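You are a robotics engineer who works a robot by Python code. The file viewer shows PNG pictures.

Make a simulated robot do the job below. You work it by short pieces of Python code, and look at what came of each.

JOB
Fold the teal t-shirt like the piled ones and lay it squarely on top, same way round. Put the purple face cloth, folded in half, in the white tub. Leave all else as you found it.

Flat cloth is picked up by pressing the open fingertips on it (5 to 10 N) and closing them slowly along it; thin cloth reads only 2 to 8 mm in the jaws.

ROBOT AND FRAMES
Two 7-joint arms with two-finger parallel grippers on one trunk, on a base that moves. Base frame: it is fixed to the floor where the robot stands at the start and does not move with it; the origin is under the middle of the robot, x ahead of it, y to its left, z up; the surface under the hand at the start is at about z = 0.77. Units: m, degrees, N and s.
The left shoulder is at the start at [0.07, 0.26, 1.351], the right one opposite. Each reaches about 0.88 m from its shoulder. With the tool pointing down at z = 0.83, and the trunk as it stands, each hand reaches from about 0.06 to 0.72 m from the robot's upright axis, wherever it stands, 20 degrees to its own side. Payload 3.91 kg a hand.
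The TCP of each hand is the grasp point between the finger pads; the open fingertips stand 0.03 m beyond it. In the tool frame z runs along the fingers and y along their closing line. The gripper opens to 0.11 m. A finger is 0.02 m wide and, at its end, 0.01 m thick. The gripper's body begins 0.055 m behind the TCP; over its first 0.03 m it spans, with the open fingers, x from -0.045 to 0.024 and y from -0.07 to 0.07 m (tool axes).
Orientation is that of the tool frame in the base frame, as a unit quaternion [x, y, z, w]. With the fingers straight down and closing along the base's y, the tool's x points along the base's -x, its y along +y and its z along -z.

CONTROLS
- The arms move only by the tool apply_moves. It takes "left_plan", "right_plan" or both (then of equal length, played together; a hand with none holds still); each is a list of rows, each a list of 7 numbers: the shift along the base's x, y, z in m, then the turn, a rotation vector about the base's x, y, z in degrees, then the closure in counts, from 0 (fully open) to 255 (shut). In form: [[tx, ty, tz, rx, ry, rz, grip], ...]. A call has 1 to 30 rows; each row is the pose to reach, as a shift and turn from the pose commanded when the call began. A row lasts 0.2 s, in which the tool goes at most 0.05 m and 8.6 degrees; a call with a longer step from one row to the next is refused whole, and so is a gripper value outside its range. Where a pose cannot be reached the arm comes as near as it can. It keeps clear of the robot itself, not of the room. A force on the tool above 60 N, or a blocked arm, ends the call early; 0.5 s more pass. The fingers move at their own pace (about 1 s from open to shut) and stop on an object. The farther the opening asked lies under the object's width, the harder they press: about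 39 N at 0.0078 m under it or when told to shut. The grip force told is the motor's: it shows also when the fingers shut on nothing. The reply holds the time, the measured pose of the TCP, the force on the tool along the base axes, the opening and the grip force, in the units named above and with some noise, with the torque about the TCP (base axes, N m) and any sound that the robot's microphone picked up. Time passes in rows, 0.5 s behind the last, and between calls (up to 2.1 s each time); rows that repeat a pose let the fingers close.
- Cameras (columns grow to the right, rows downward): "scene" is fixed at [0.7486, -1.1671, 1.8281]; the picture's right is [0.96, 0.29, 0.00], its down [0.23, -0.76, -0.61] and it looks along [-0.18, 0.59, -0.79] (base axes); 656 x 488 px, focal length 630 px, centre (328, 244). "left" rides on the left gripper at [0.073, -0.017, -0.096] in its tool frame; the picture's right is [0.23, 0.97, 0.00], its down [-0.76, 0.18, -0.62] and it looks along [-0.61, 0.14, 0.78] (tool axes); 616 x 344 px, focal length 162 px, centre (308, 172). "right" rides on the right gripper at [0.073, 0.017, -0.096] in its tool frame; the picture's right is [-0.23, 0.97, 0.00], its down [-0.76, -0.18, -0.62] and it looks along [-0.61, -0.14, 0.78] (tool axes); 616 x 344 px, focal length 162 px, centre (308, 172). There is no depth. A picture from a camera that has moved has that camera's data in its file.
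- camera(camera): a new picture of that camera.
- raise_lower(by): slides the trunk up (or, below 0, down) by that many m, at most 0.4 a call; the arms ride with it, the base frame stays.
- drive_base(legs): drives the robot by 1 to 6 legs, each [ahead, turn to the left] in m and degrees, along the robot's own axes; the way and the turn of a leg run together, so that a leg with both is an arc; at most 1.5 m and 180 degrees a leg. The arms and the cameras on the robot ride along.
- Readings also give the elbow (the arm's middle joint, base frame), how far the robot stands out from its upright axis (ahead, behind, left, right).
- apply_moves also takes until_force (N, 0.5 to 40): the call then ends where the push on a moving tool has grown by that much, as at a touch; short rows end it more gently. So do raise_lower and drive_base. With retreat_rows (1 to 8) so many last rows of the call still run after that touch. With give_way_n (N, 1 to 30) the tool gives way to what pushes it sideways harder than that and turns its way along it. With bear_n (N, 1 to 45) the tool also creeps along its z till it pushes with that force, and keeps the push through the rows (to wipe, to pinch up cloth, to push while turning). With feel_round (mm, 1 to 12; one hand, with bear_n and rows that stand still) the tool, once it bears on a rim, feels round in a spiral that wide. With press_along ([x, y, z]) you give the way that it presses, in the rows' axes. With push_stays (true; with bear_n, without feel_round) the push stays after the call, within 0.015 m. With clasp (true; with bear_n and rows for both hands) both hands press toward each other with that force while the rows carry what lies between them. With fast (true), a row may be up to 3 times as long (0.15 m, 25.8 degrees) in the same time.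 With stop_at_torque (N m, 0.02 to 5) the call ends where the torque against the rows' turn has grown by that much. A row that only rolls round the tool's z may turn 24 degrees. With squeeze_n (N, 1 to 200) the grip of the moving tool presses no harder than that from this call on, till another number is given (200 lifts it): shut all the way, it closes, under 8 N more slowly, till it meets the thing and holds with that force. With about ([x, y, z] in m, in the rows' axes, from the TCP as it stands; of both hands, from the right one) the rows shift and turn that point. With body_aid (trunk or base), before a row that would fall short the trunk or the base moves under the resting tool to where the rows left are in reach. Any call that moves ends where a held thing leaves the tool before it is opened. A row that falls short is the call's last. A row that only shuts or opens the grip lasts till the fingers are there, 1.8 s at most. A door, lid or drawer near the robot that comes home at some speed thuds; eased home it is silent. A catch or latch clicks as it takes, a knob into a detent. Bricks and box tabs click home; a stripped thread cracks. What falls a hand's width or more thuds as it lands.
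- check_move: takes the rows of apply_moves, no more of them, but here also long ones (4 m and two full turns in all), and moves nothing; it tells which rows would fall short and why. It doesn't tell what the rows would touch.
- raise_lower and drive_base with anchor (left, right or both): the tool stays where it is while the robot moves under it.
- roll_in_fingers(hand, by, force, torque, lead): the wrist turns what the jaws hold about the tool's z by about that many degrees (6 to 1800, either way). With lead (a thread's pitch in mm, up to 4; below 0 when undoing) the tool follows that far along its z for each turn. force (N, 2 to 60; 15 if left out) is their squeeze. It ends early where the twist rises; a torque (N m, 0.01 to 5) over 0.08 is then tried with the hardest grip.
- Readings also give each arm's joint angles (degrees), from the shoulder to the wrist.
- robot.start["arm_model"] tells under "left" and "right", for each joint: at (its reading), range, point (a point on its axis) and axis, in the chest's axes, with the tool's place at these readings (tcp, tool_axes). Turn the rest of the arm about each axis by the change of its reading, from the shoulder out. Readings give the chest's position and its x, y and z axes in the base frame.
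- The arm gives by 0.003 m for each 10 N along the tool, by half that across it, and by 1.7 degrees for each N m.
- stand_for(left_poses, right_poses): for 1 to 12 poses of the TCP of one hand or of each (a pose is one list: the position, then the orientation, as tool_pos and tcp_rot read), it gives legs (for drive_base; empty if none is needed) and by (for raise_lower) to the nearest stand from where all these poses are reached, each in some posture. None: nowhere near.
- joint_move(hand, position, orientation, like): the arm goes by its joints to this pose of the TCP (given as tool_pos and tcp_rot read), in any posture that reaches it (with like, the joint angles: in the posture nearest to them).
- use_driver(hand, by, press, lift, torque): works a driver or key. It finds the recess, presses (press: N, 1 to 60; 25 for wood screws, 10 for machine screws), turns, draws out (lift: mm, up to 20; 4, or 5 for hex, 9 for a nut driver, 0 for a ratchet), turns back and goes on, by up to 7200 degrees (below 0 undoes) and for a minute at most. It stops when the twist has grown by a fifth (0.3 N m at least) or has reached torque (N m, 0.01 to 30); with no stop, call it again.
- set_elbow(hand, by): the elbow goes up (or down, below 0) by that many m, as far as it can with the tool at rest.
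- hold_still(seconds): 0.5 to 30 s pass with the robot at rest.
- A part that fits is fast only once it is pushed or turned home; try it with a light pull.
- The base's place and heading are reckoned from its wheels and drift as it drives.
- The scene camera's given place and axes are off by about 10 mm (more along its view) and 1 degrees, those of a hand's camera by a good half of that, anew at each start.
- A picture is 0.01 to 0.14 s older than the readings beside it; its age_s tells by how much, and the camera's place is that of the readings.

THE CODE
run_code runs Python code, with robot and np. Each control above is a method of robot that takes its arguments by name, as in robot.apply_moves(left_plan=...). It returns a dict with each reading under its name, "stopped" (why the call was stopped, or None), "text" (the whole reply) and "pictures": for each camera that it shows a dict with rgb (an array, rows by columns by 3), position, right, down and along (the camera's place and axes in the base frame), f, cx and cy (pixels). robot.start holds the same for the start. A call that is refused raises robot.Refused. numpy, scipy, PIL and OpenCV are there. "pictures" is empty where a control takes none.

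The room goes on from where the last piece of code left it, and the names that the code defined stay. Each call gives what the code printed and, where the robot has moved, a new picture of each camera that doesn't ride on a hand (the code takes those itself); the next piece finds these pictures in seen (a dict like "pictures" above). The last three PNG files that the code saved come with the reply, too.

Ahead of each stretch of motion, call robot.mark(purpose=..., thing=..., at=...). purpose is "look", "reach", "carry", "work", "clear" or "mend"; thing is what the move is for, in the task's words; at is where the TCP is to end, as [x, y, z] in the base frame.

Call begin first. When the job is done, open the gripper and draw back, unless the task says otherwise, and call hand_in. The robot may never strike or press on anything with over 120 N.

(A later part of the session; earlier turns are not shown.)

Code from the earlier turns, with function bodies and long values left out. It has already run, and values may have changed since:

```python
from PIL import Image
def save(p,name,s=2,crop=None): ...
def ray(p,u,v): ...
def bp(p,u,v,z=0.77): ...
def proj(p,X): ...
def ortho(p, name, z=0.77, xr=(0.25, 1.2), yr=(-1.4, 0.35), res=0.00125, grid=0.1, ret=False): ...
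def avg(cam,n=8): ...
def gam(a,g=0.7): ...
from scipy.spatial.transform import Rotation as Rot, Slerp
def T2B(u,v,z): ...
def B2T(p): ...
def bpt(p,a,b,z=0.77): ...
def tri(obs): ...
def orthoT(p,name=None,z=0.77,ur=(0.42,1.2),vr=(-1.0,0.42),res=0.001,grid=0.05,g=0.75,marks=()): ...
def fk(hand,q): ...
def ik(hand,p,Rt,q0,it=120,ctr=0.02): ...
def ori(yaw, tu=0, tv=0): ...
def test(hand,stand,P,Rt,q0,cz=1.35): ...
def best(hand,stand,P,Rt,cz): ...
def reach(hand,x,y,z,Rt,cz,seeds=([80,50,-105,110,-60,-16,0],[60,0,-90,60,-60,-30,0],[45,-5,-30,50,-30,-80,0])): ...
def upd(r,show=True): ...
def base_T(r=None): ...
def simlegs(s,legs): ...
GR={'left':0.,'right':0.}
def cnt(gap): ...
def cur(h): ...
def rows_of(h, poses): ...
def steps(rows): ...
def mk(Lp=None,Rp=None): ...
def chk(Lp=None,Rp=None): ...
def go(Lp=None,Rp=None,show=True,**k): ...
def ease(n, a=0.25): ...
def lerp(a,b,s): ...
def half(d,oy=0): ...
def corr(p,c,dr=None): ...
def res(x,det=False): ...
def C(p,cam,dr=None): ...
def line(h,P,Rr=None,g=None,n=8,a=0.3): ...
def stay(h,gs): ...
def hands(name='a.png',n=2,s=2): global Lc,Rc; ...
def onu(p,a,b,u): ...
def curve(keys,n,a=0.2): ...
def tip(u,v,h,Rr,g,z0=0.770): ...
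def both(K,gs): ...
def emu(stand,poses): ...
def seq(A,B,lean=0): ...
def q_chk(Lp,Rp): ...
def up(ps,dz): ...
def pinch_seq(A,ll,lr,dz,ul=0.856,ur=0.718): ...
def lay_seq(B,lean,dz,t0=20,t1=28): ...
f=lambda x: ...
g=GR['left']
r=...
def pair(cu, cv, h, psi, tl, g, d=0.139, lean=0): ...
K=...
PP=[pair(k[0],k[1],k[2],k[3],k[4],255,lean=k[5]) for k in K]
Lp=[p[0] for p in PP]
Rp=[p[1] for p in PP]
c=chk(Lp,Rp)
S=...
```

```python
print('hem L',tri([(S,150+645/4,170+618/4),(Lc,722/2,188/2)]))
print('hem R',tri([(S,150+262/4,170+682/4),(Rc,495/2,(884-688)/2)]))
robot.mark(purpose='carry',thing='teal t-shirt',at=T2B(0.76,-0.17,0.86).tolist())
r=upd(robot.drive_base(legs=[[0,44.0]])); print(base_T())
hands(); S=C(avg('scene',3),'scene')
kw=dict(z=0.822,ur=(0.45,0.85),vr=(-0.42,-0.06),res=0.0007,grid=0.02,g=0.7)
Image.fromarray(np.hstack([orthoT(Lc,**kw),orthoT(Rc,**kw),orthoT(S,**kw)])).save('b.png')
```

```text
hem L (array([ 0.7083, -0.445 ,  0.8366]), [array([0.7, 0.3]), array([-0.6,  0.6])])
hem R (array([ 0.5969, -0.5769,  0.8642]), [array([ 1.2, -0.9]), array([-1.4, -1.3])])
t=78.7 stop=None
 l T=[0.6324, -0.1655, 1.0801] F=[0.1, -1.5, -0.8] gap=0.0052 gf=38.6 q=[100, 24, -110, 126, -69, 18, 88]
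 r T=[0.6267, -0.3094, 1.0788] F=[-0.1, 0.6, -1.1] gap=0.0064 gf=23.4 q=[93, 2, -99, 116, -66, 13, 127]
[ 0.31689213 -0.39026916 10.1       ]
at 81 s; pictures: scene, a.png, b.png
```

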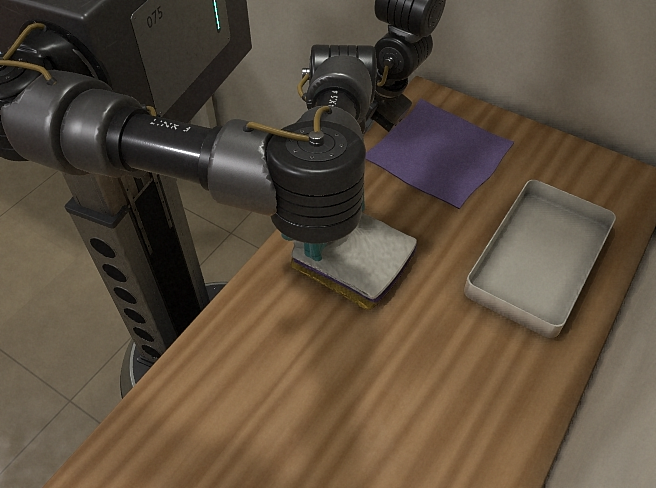

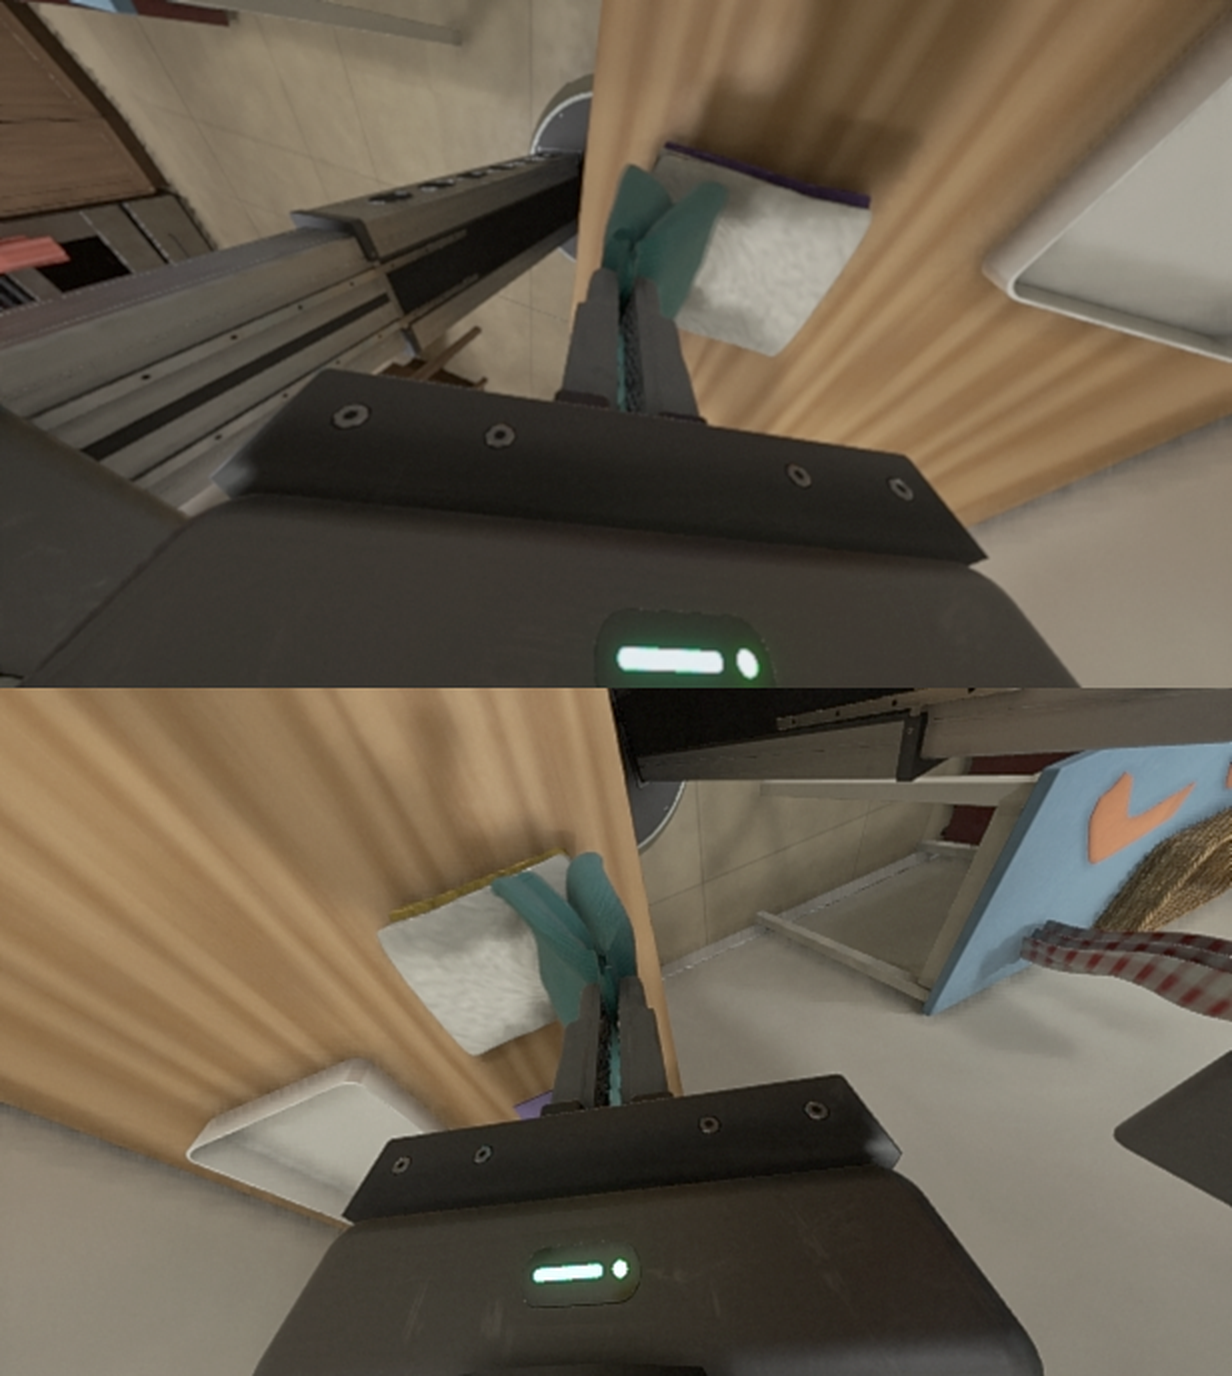

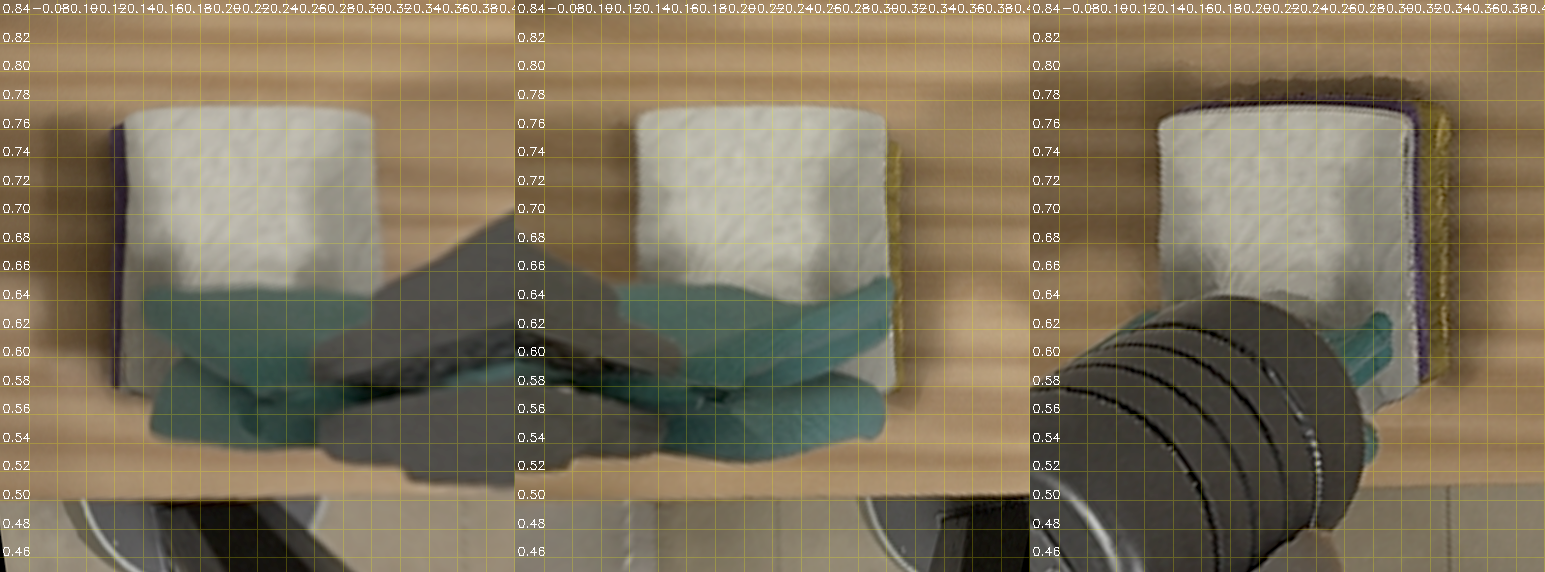

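```python
p0=(B2T(cur('left')[0]+0.03*cur('left')[1].apply([0,0,1]))+B2T(cur('right')[0]+0.03*cur('right')[1].apply([0,0,1])))/2; print(p0)
K1=curve([(p0[0],p0[1],p0[2]-0.77,-2.3,20),(0.56,-0.238,0.283,-0.5,21),(0.52,-0.239,0.268,0.5,22),(0.507,-0.239,0.236,1,22)],12,0.3)
K2=curve([(0.507,-0.239,0.236,1,22),(0.56,-0.238,0.232,1,23),(0.62,-0.237,0.215,1,25),(0.68,-0.236,0.175,1,27),(0.725,-0.235,0.122,1,28)],18,0.25)
PP=[pair(k[0],k[1],k[2],k[3],k[4],255,lean=4) for k in np.vstack([K1,K2])]; Lp=[p[0] for p in PP]; Rp=[p[1] for p in PP]
c=chk(Lp,Rp)
K3=[(0.507,-0.239,0.236,1,22),(0.62,-0.237,0.215,1,25),(0.725,-0.235,0.122,1,28),(0.75,-0.235,0.064,1,28),(0.785,-0.235,0.08,1,28),(0.80,-0.235,0.12,1,15)]
PP=[pair(k[0],k[1],k[2],k[3],k[4],255,lean=4) for k in K3]; print(q_chk([p[0] for p in PP],[p[1] for p in PP]))
```

```text
[ 0.61926562 -0.237009    1.05132772]
{'left_plan': (30, (np.float64(0.0181), np.float64(0.6))), 'right_plan': (30, (np.float64(0.0181), np.float64(0.6)))}
every row is in reach
every row is in reach
at 81 s; pictures: scene
```

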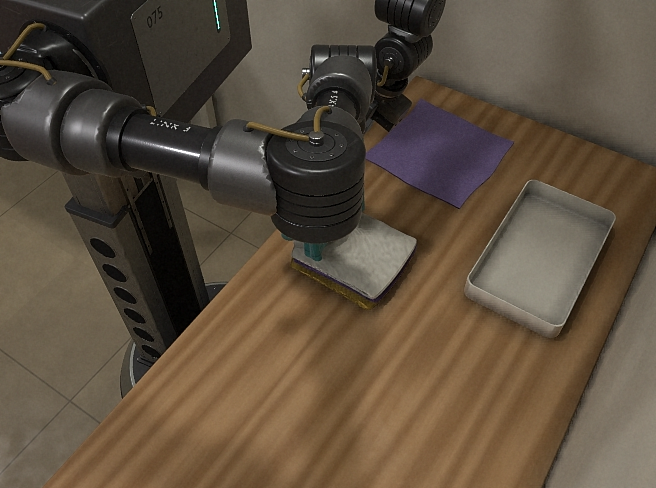

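```python
K1=curve([(p0[0],p0[1],p0[2]-0.77,-2.3,20),(0.56,-0.238,0.284,-0.5,21),(0.518,-0.239,0.276,0.5,22),(0.505,-0.239,0.238,1,22)],12,0.3)
K2=curve([(0.505,-0.239,0.238,1,22),(0.56,-0.238,0.234,1,23),(0.62,-0.237,0.216,1,25),(0.68,-0.236,0.175,1,27),(0.722,-0.235,0.122,1,28)],18,0.25)
PP=[pair(k[0],k[1],k[2],k[3],k[4],255,lean=4) for k in np.vstack([K1,K2])]; Lp=[p[0] for p in PP]; Rp=[p[1] for p in PP]
if 'every row' in q_chk(Lp,Rp):
    robot.mark(purpose='carry',thing='teal t-shirt',at=T2B(0.764,-0.165,0.86).tolist())
    go(Lp,Rp)
    hands(); S=C(avg('scene',3),'scene'); save(gam(S['rgb'],0.6),'c.png',6,(270,170,450,330))
    kw=dict(z=0.83,ur=(0.45,0.85),vr=(-0.42,-0.06),res=0.0007,grid=0.02,g=0.7)
    Image.fromarray(np.hstack([orthoT(Lc,**kw),orthoT(Rc,**kw),orthoT(S,**kw)])).save('b.png')
```

```text
at 81 s; pictures: scene
```

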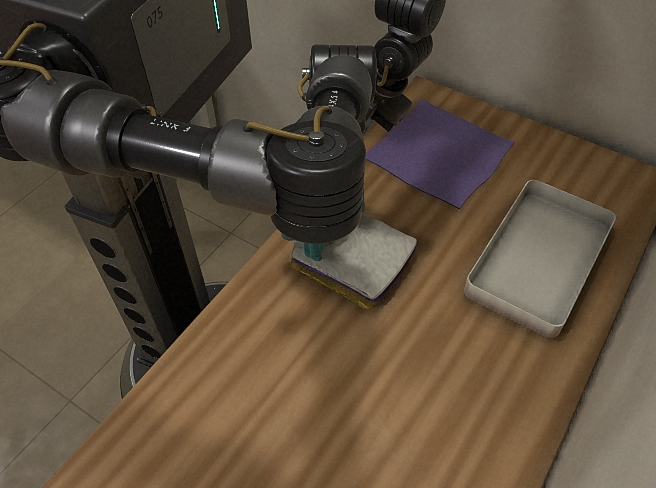

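```python
print(q_chk(Lp,Rp))
K1=curve([(p0[0],p0[1],p0[2]-0.77,-2.3,20),(0.56,-0.238,0.284,-0.5,23),(0.518,-0.239,0.276,0.5,26),(0.507,-0.239,0.238,1,26)],12,0.3)
K2=curve([(0.507,-0.239,0.238,1,26),(0.56,-0.238,0.234,1,26),(0.62,-0.237,0.216,1,26),(0.68,-0.236,0.175,1,27),(0.722,-0.235,0.122,1,28)],18,0.25)
PP=[pair(k[0],k[1],k[2],k[3],k[4],255,lean=4) for k in np.vstack([K1,K2])]; Lp=[p[0] for p in PP]; Rp=[p[1] for p in PP]
print(q_chk(Lp,Rp))
```

```text
left hand would fall short: row 9 (row 9: joint 3, 4 at its end ; short by 0.011 m and 1.0 degrees)
every row is in reach
at 81 s; pictures: scene
```

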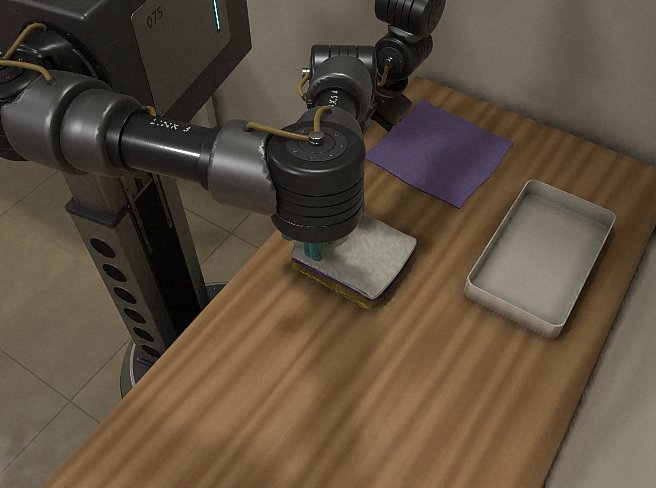

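```python
robot.mark(purpose='carry',thing='teal t-shirt',at=T2B(0.764,-0.165,0.86).tolist())
go(Lp,Rp)
hands(); S=C(avg('scene',3),'scene'); save(gam(S['rgb'],0.6),'c.png',6,(270,170,450,330))
kw=dict(z=0.83,ur=(0.45,0.85),vr=(-0.42,-0.06),res=0.0007,grid=0.02,g=0.7)
Image.fromarray(np.hstack([orthoT(Lc,**kw),orthoT(Rc,**kw),orthoT(S,**kw)])).save('b.png')
```

```text
t=87.1 stop=None
 l T=[0.7344, -0.1629, 0.9188] F=[-0.5, -1.9, -0.8] gap=0.0052 gf=39.0 q=[83, 10, -122, 76, -67, 26, 57]
 r T=[0.7367, -0.3059, 0.9187] F=[-0.0, 0.5, -0.6] gap=0.0064 gf=23.1 q=[79, -2, -117, 72, -60, 25, 86]
  > left joints allow a turn about the tool's z of: [240.0, -120.0]
  > right joints allow a turn about the tool's z of: [100.0, -280.0]
at 87 s; pictures: scene, a.png, c.png, b.png
```

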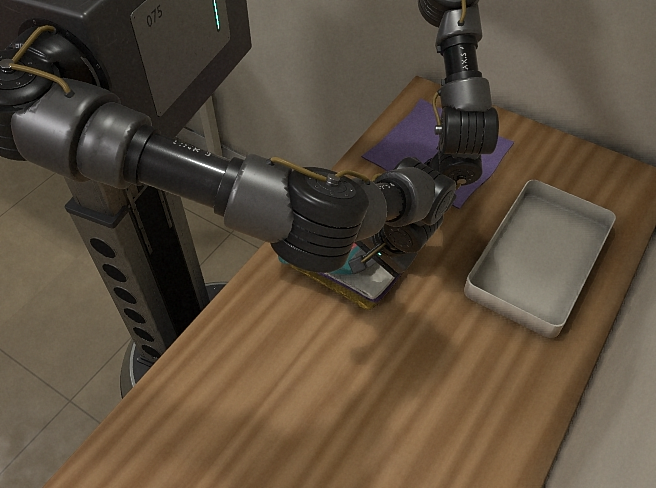

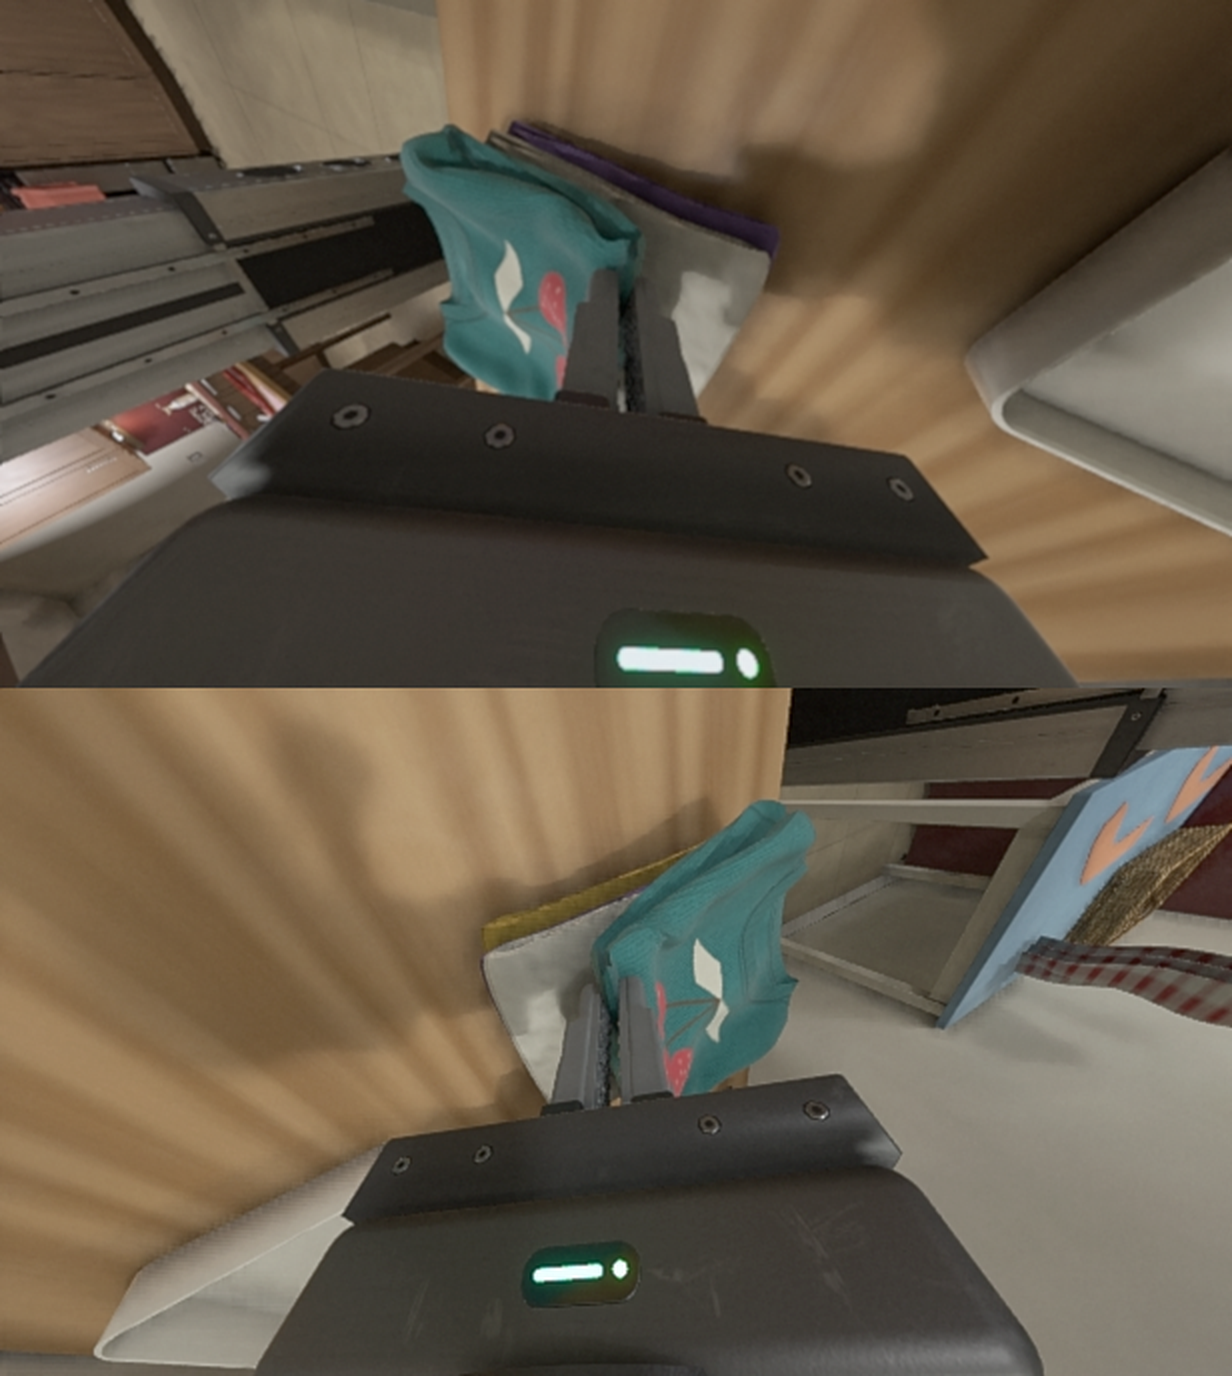

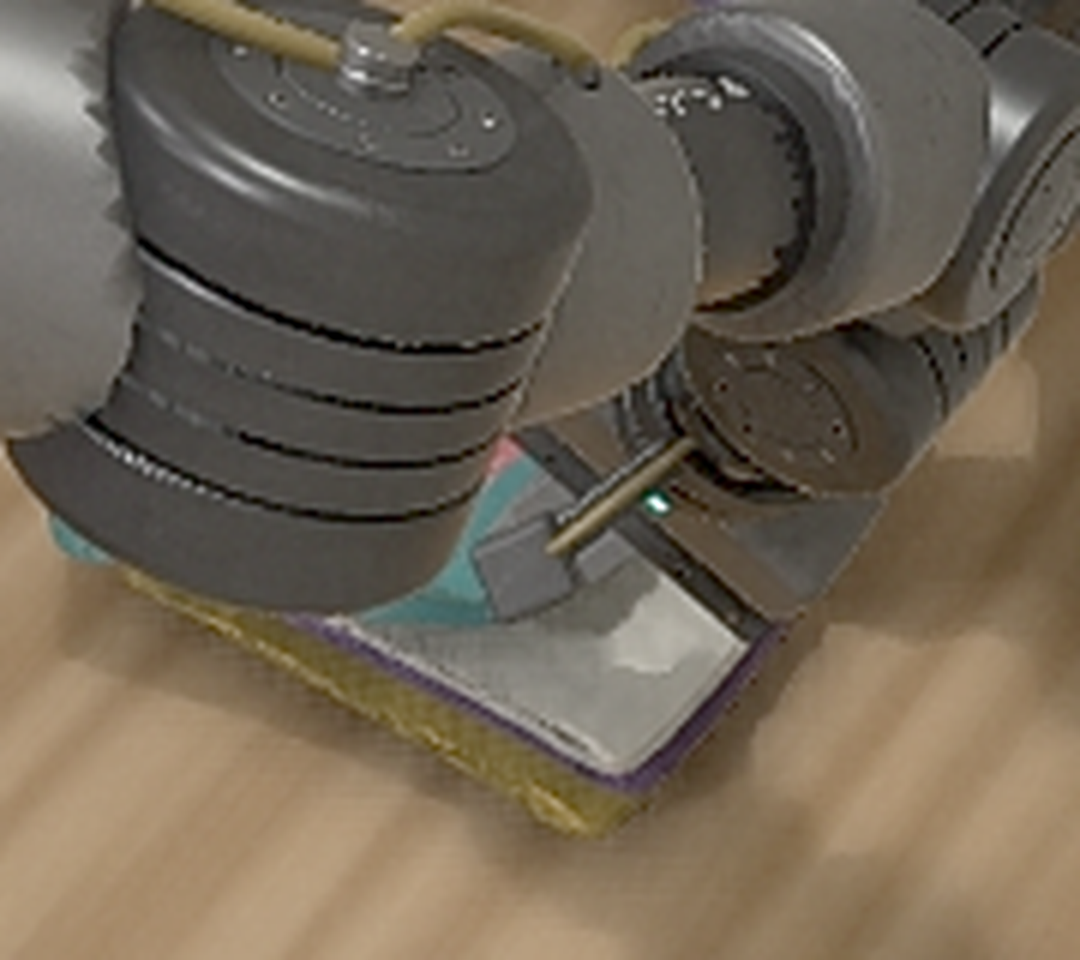

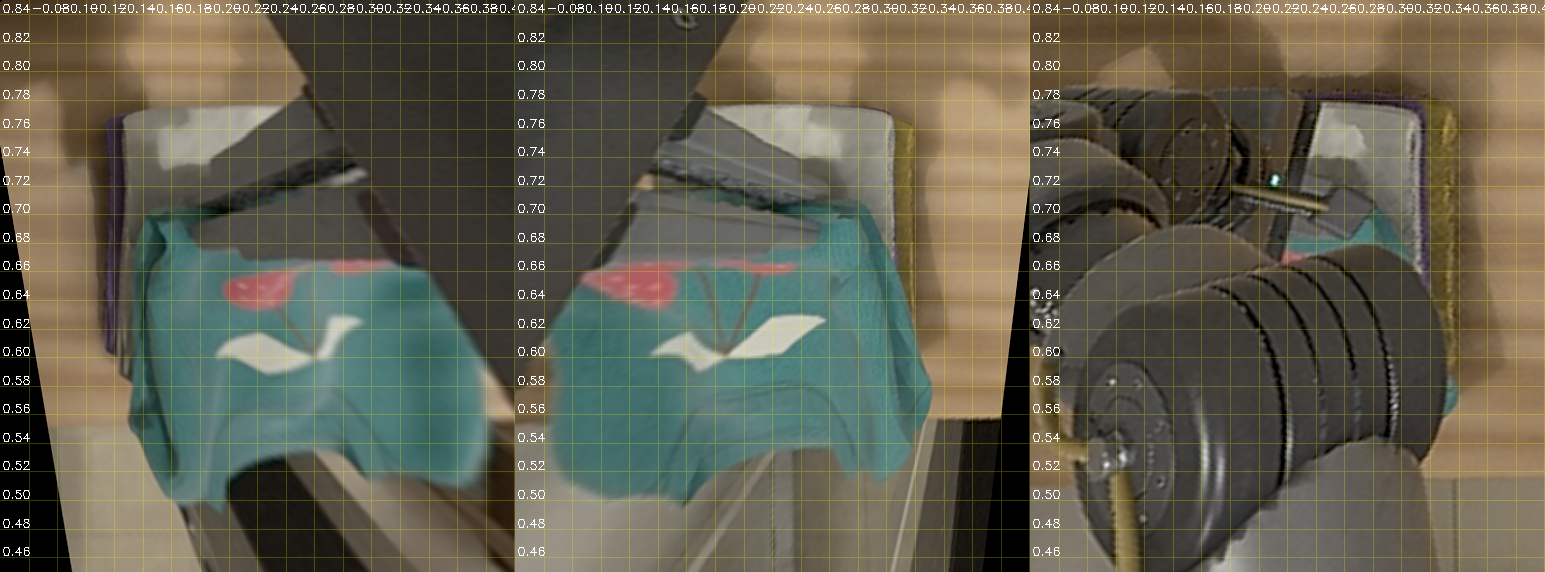

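```python
hands(n=5)
save(gam(Lc['rgb'],0.55),'a.png',8,(190,50,350,205)); save(gam(Rc['rgb'],0.55),'b.png',8,(270,45,430,210))
for nm,a,b in (('stem',(537,313),(719,1001)),('leafL',(507,241),(712,1044)),('leafR',(529,353),(696,939)),('colR',(441,303),(790,868)),('colL',(405,192),(798,981))):
    print(nm,tri([(Lc,a[0]/2,a[1]/2),(Rc,b[0]/2,(b[1]-688)/2)]))
```

```text
stem (array([ 0.6408, -0.2408,  0.8571]), [array([-6.9, -0.1]), array([-6.7,  0.6])])
leafL (array([ 0.6302, -0.1904,  0.8574]), [array([2.7, 0.3]), array([2. , 0.1])])
leafR (array([ 0.641 , -0.2888,  0.8476]), [array([-0.2, -0. ]), array([-0.2,  0. ])])
colR (array([ 0.5349, -0.3012,  0.8361]), [array([ 3.3, -0.1]), array([ 4.2, -0.1])])
colL (array([ 0.5238, -0.2001,  0.8487]), [array([0.6, 0. ]), array([0.4, 0. ])])
at 87 s; pictures: a.png, b.png
```

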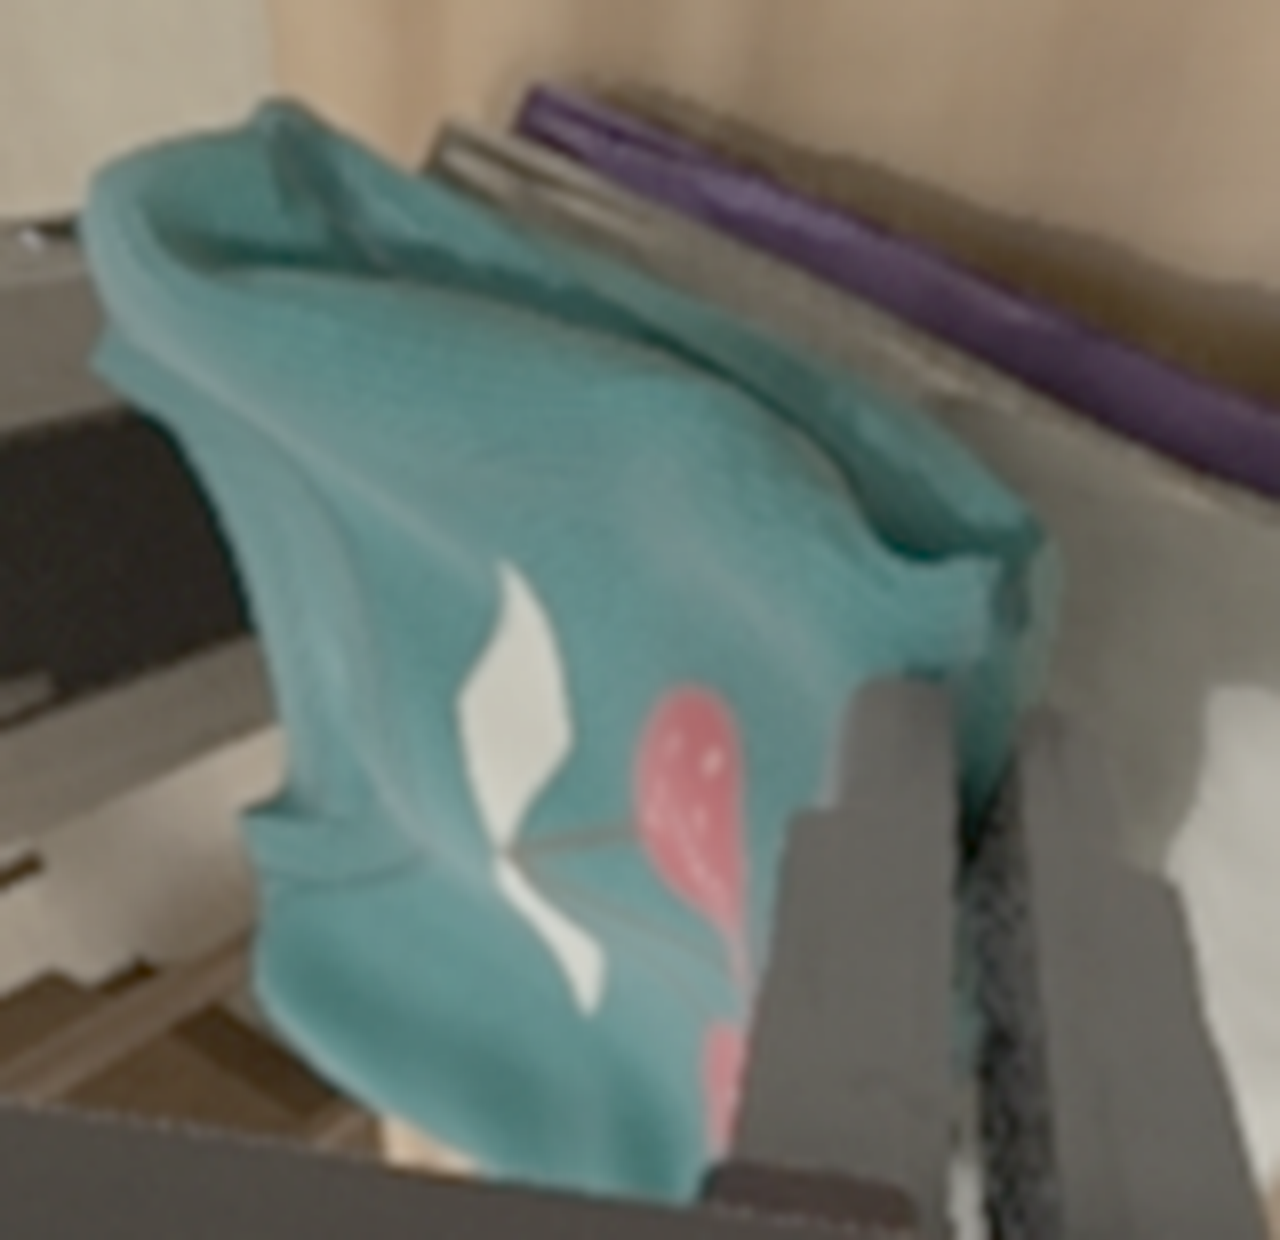

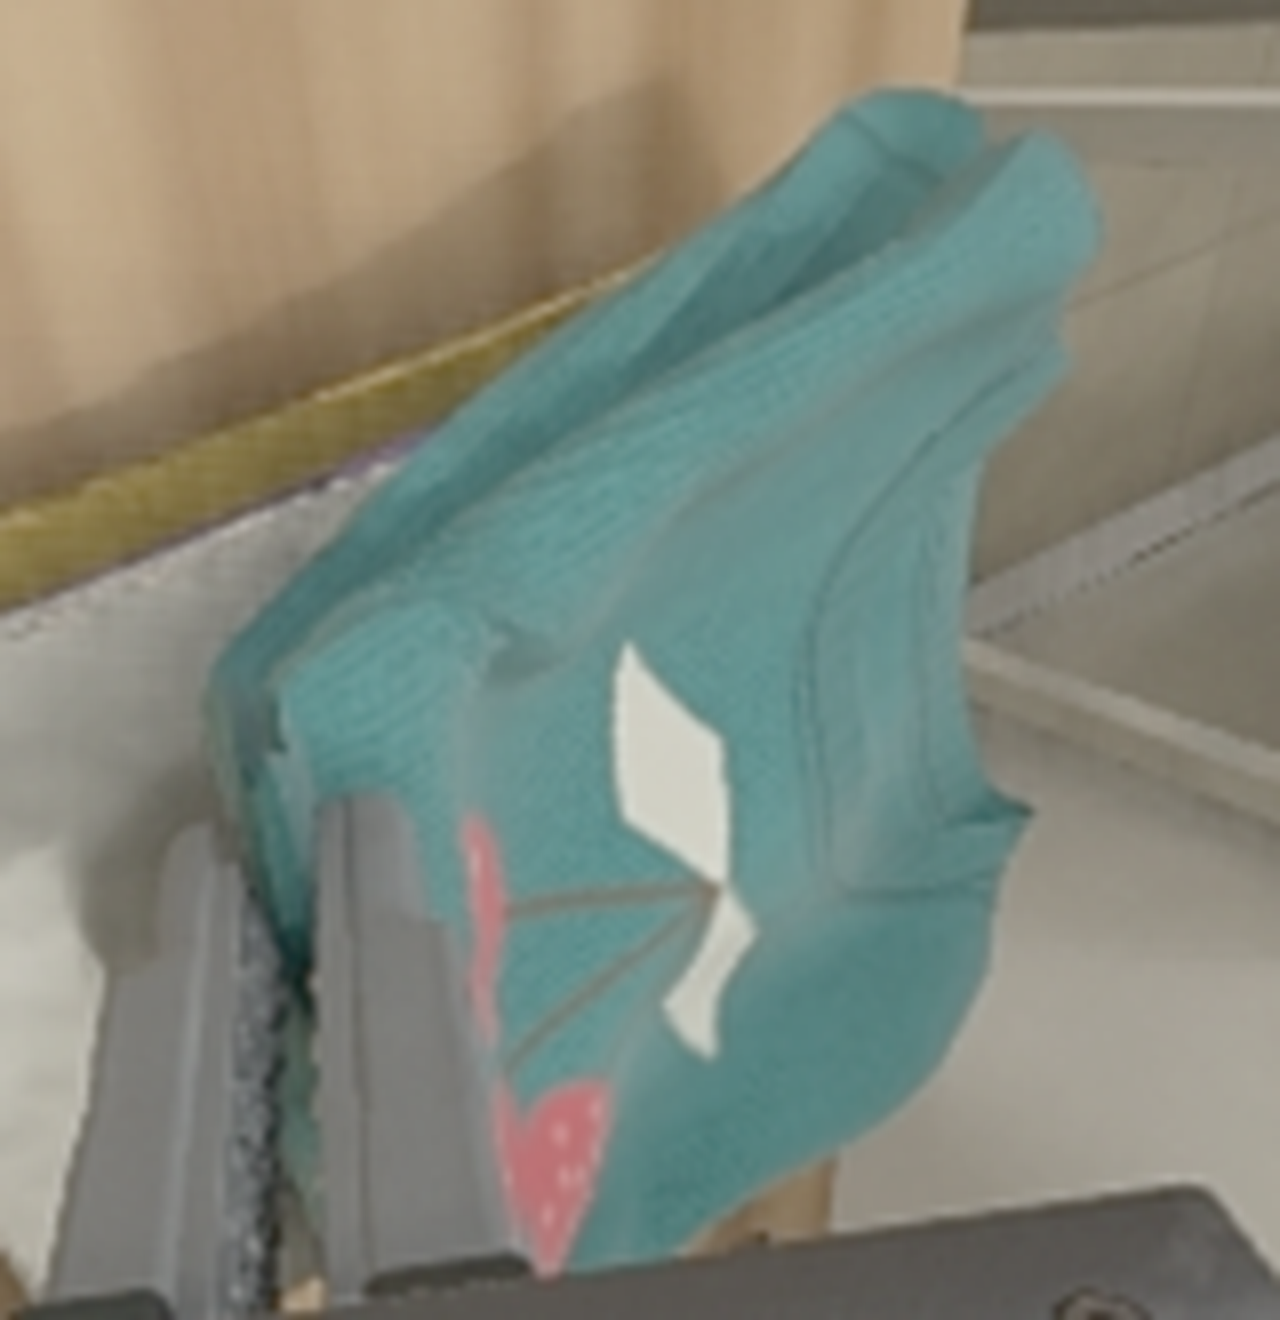

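```python
K=curve([(0.722,-0.235,0.122,1,28),(0.745,-0.234,0.095,1,29),(0.755,-0.234,0.066,0.5,30)],7,0.3)
PP=[pair(k[0],k[1],k[2],k[3],k[4],255,lean=4) for k in K]; Lp=[p[0] for p in PP]; Rp=[p[1] for p in PP]
t=q_chk(Lp,Rp); print(t)
if 'every row' in t:
    go(Lp,Rp)
    hands(n=3); S=C(avg('scene',3),'scene')
    kw=dict(z=0.84,ur=(0.45,0.85),vr=(-0.42,-0.06),res=0.0007,grid=0.02,g=0.7)
    Image.fromarray(np.hstack([orthoT(Lc,**kw),orthoT(Rc,**kw),orthoT(S,**kw)])).save('b.png')
```

```text
every row is in reach
t=89.1 stop=None
 l T=[0.7689, -0.1621, 0.866] F=[-0.8, -0.0, 10.0] gap=0.0056 gf=39.0 q=[76, -3, -135, 46, -67, 42, 42]
 r T=[0.7709, -0.3046, 0.8661] F=[0.3, 1.2, 11.0] gap=0.0072 gf=26.7 q=[74, -10, -127, 47, -58, 40, 74]
  > left joints allow a turn about the tool's z of: [230.0, -140.0]
  > right joints allow a turn about the tool's z of: [130.0, -270.0]
at 89 s; pictures: scene, a.png, b.png
```

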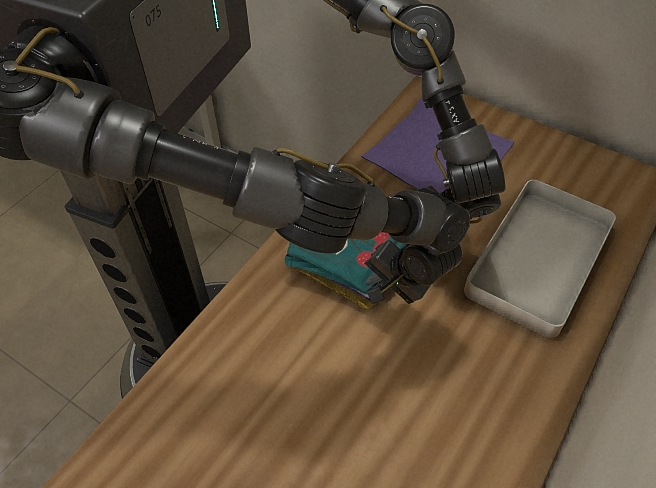

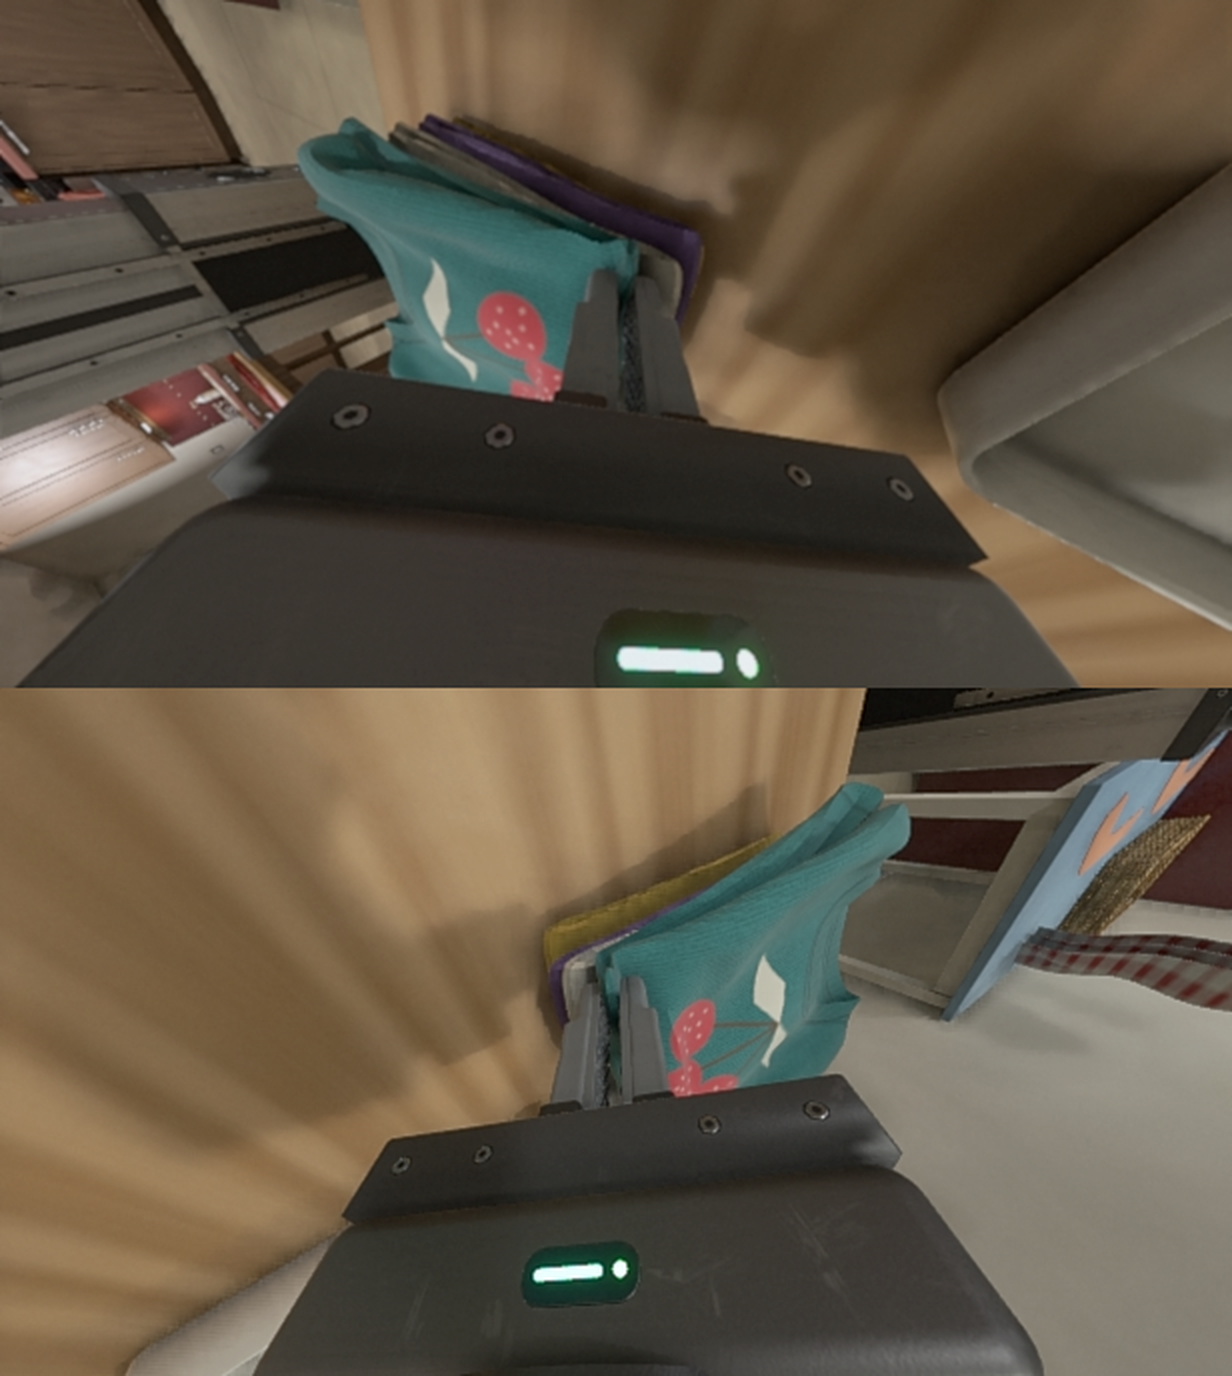

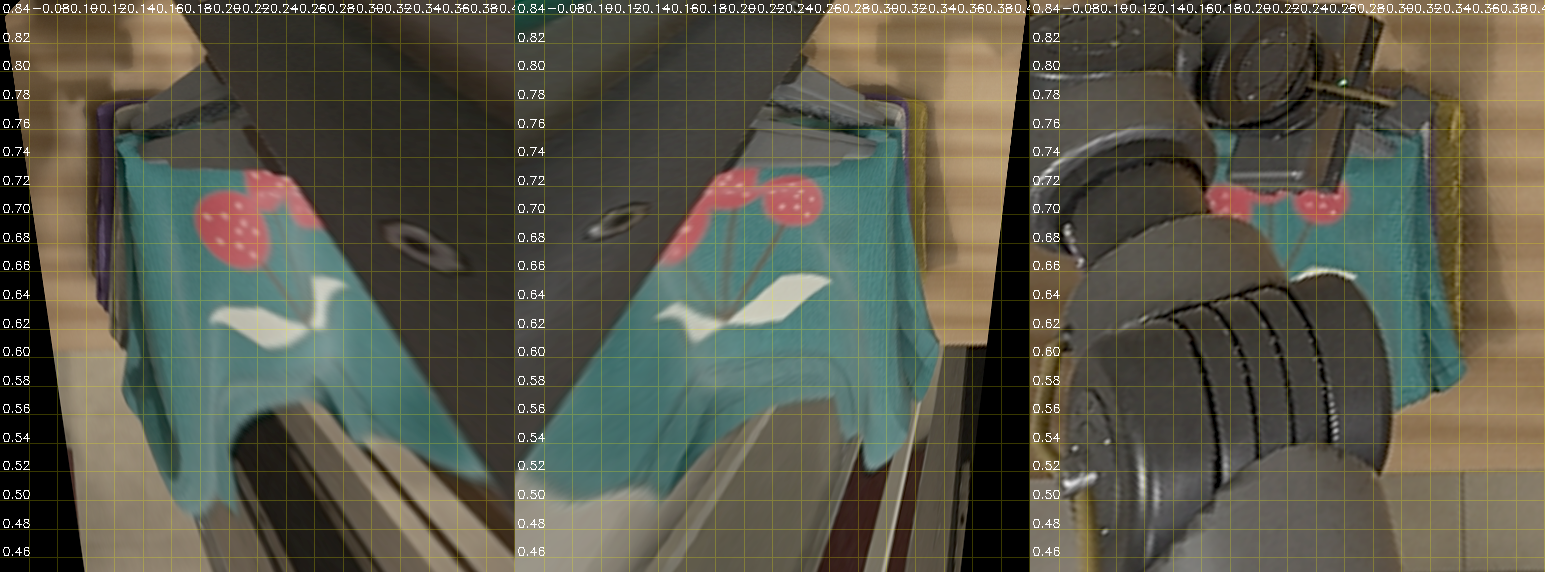

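```python
S=C(avg('scene',5),'scene'); save(gam(S['rgb'],0.55),'c.png',9,(275,215,415,320))
save(gam(Lc['rgb'],0.55),'a.png',6,(140,45,360,205)); save(gam(Rc['rgb'],0.55),'b.png',6,(260,35,470,210))
print('hemR',tri([(S,286,263),(Rc,848/2,(784-688)/2)]))
print('colL',tri([(Lc,317/2,206/2),(Rc,859/2,(1000-688)/2)]))
print('colR',tri([(Lc,386/2,322/2),(Rc,880/2,(866-688)/2)]))
for z in(0.82,0.83,0.84): print(bpt(Lc,348/2,118/2,z),bpt(Lc,299/2,152/2,z),bpt(Rc,908/2,(812-688)/2,z))
```

```text
hemR (array([ 0.5786, -0.3514,  0.8239]), [array([ 0. , -0.2]), array([-0.1, -0.3])])
colL (array([ 0.5489, -0.1988,  0.8589]), [array([ 1.2, -0. ]), array([0.8, 0.2])])
colR (array([ 0.55  , -0.3012,  0.8422]), [array([ 0.8, -0.1]), array([ 1., -0.])])
[ 0.5304 -0.1567  0.82  ] [ 0.4423 -0.2022  0.82  ] [ 0.4881 -0.3163  0.82  ]
[ 0.551  -0.1515  0.83  ] [ 0.4697 -0.1936  0.83  ] [ 0.5116 -0.322   0.83  ]
[ 0.5716 -0.1464  0.84  ] [ 0.4971 -0.1849  0.84  ] [ 0.5352 -0.3278  0.84  ]
at 89 s; pictures: c.png, a.png, b.png
```

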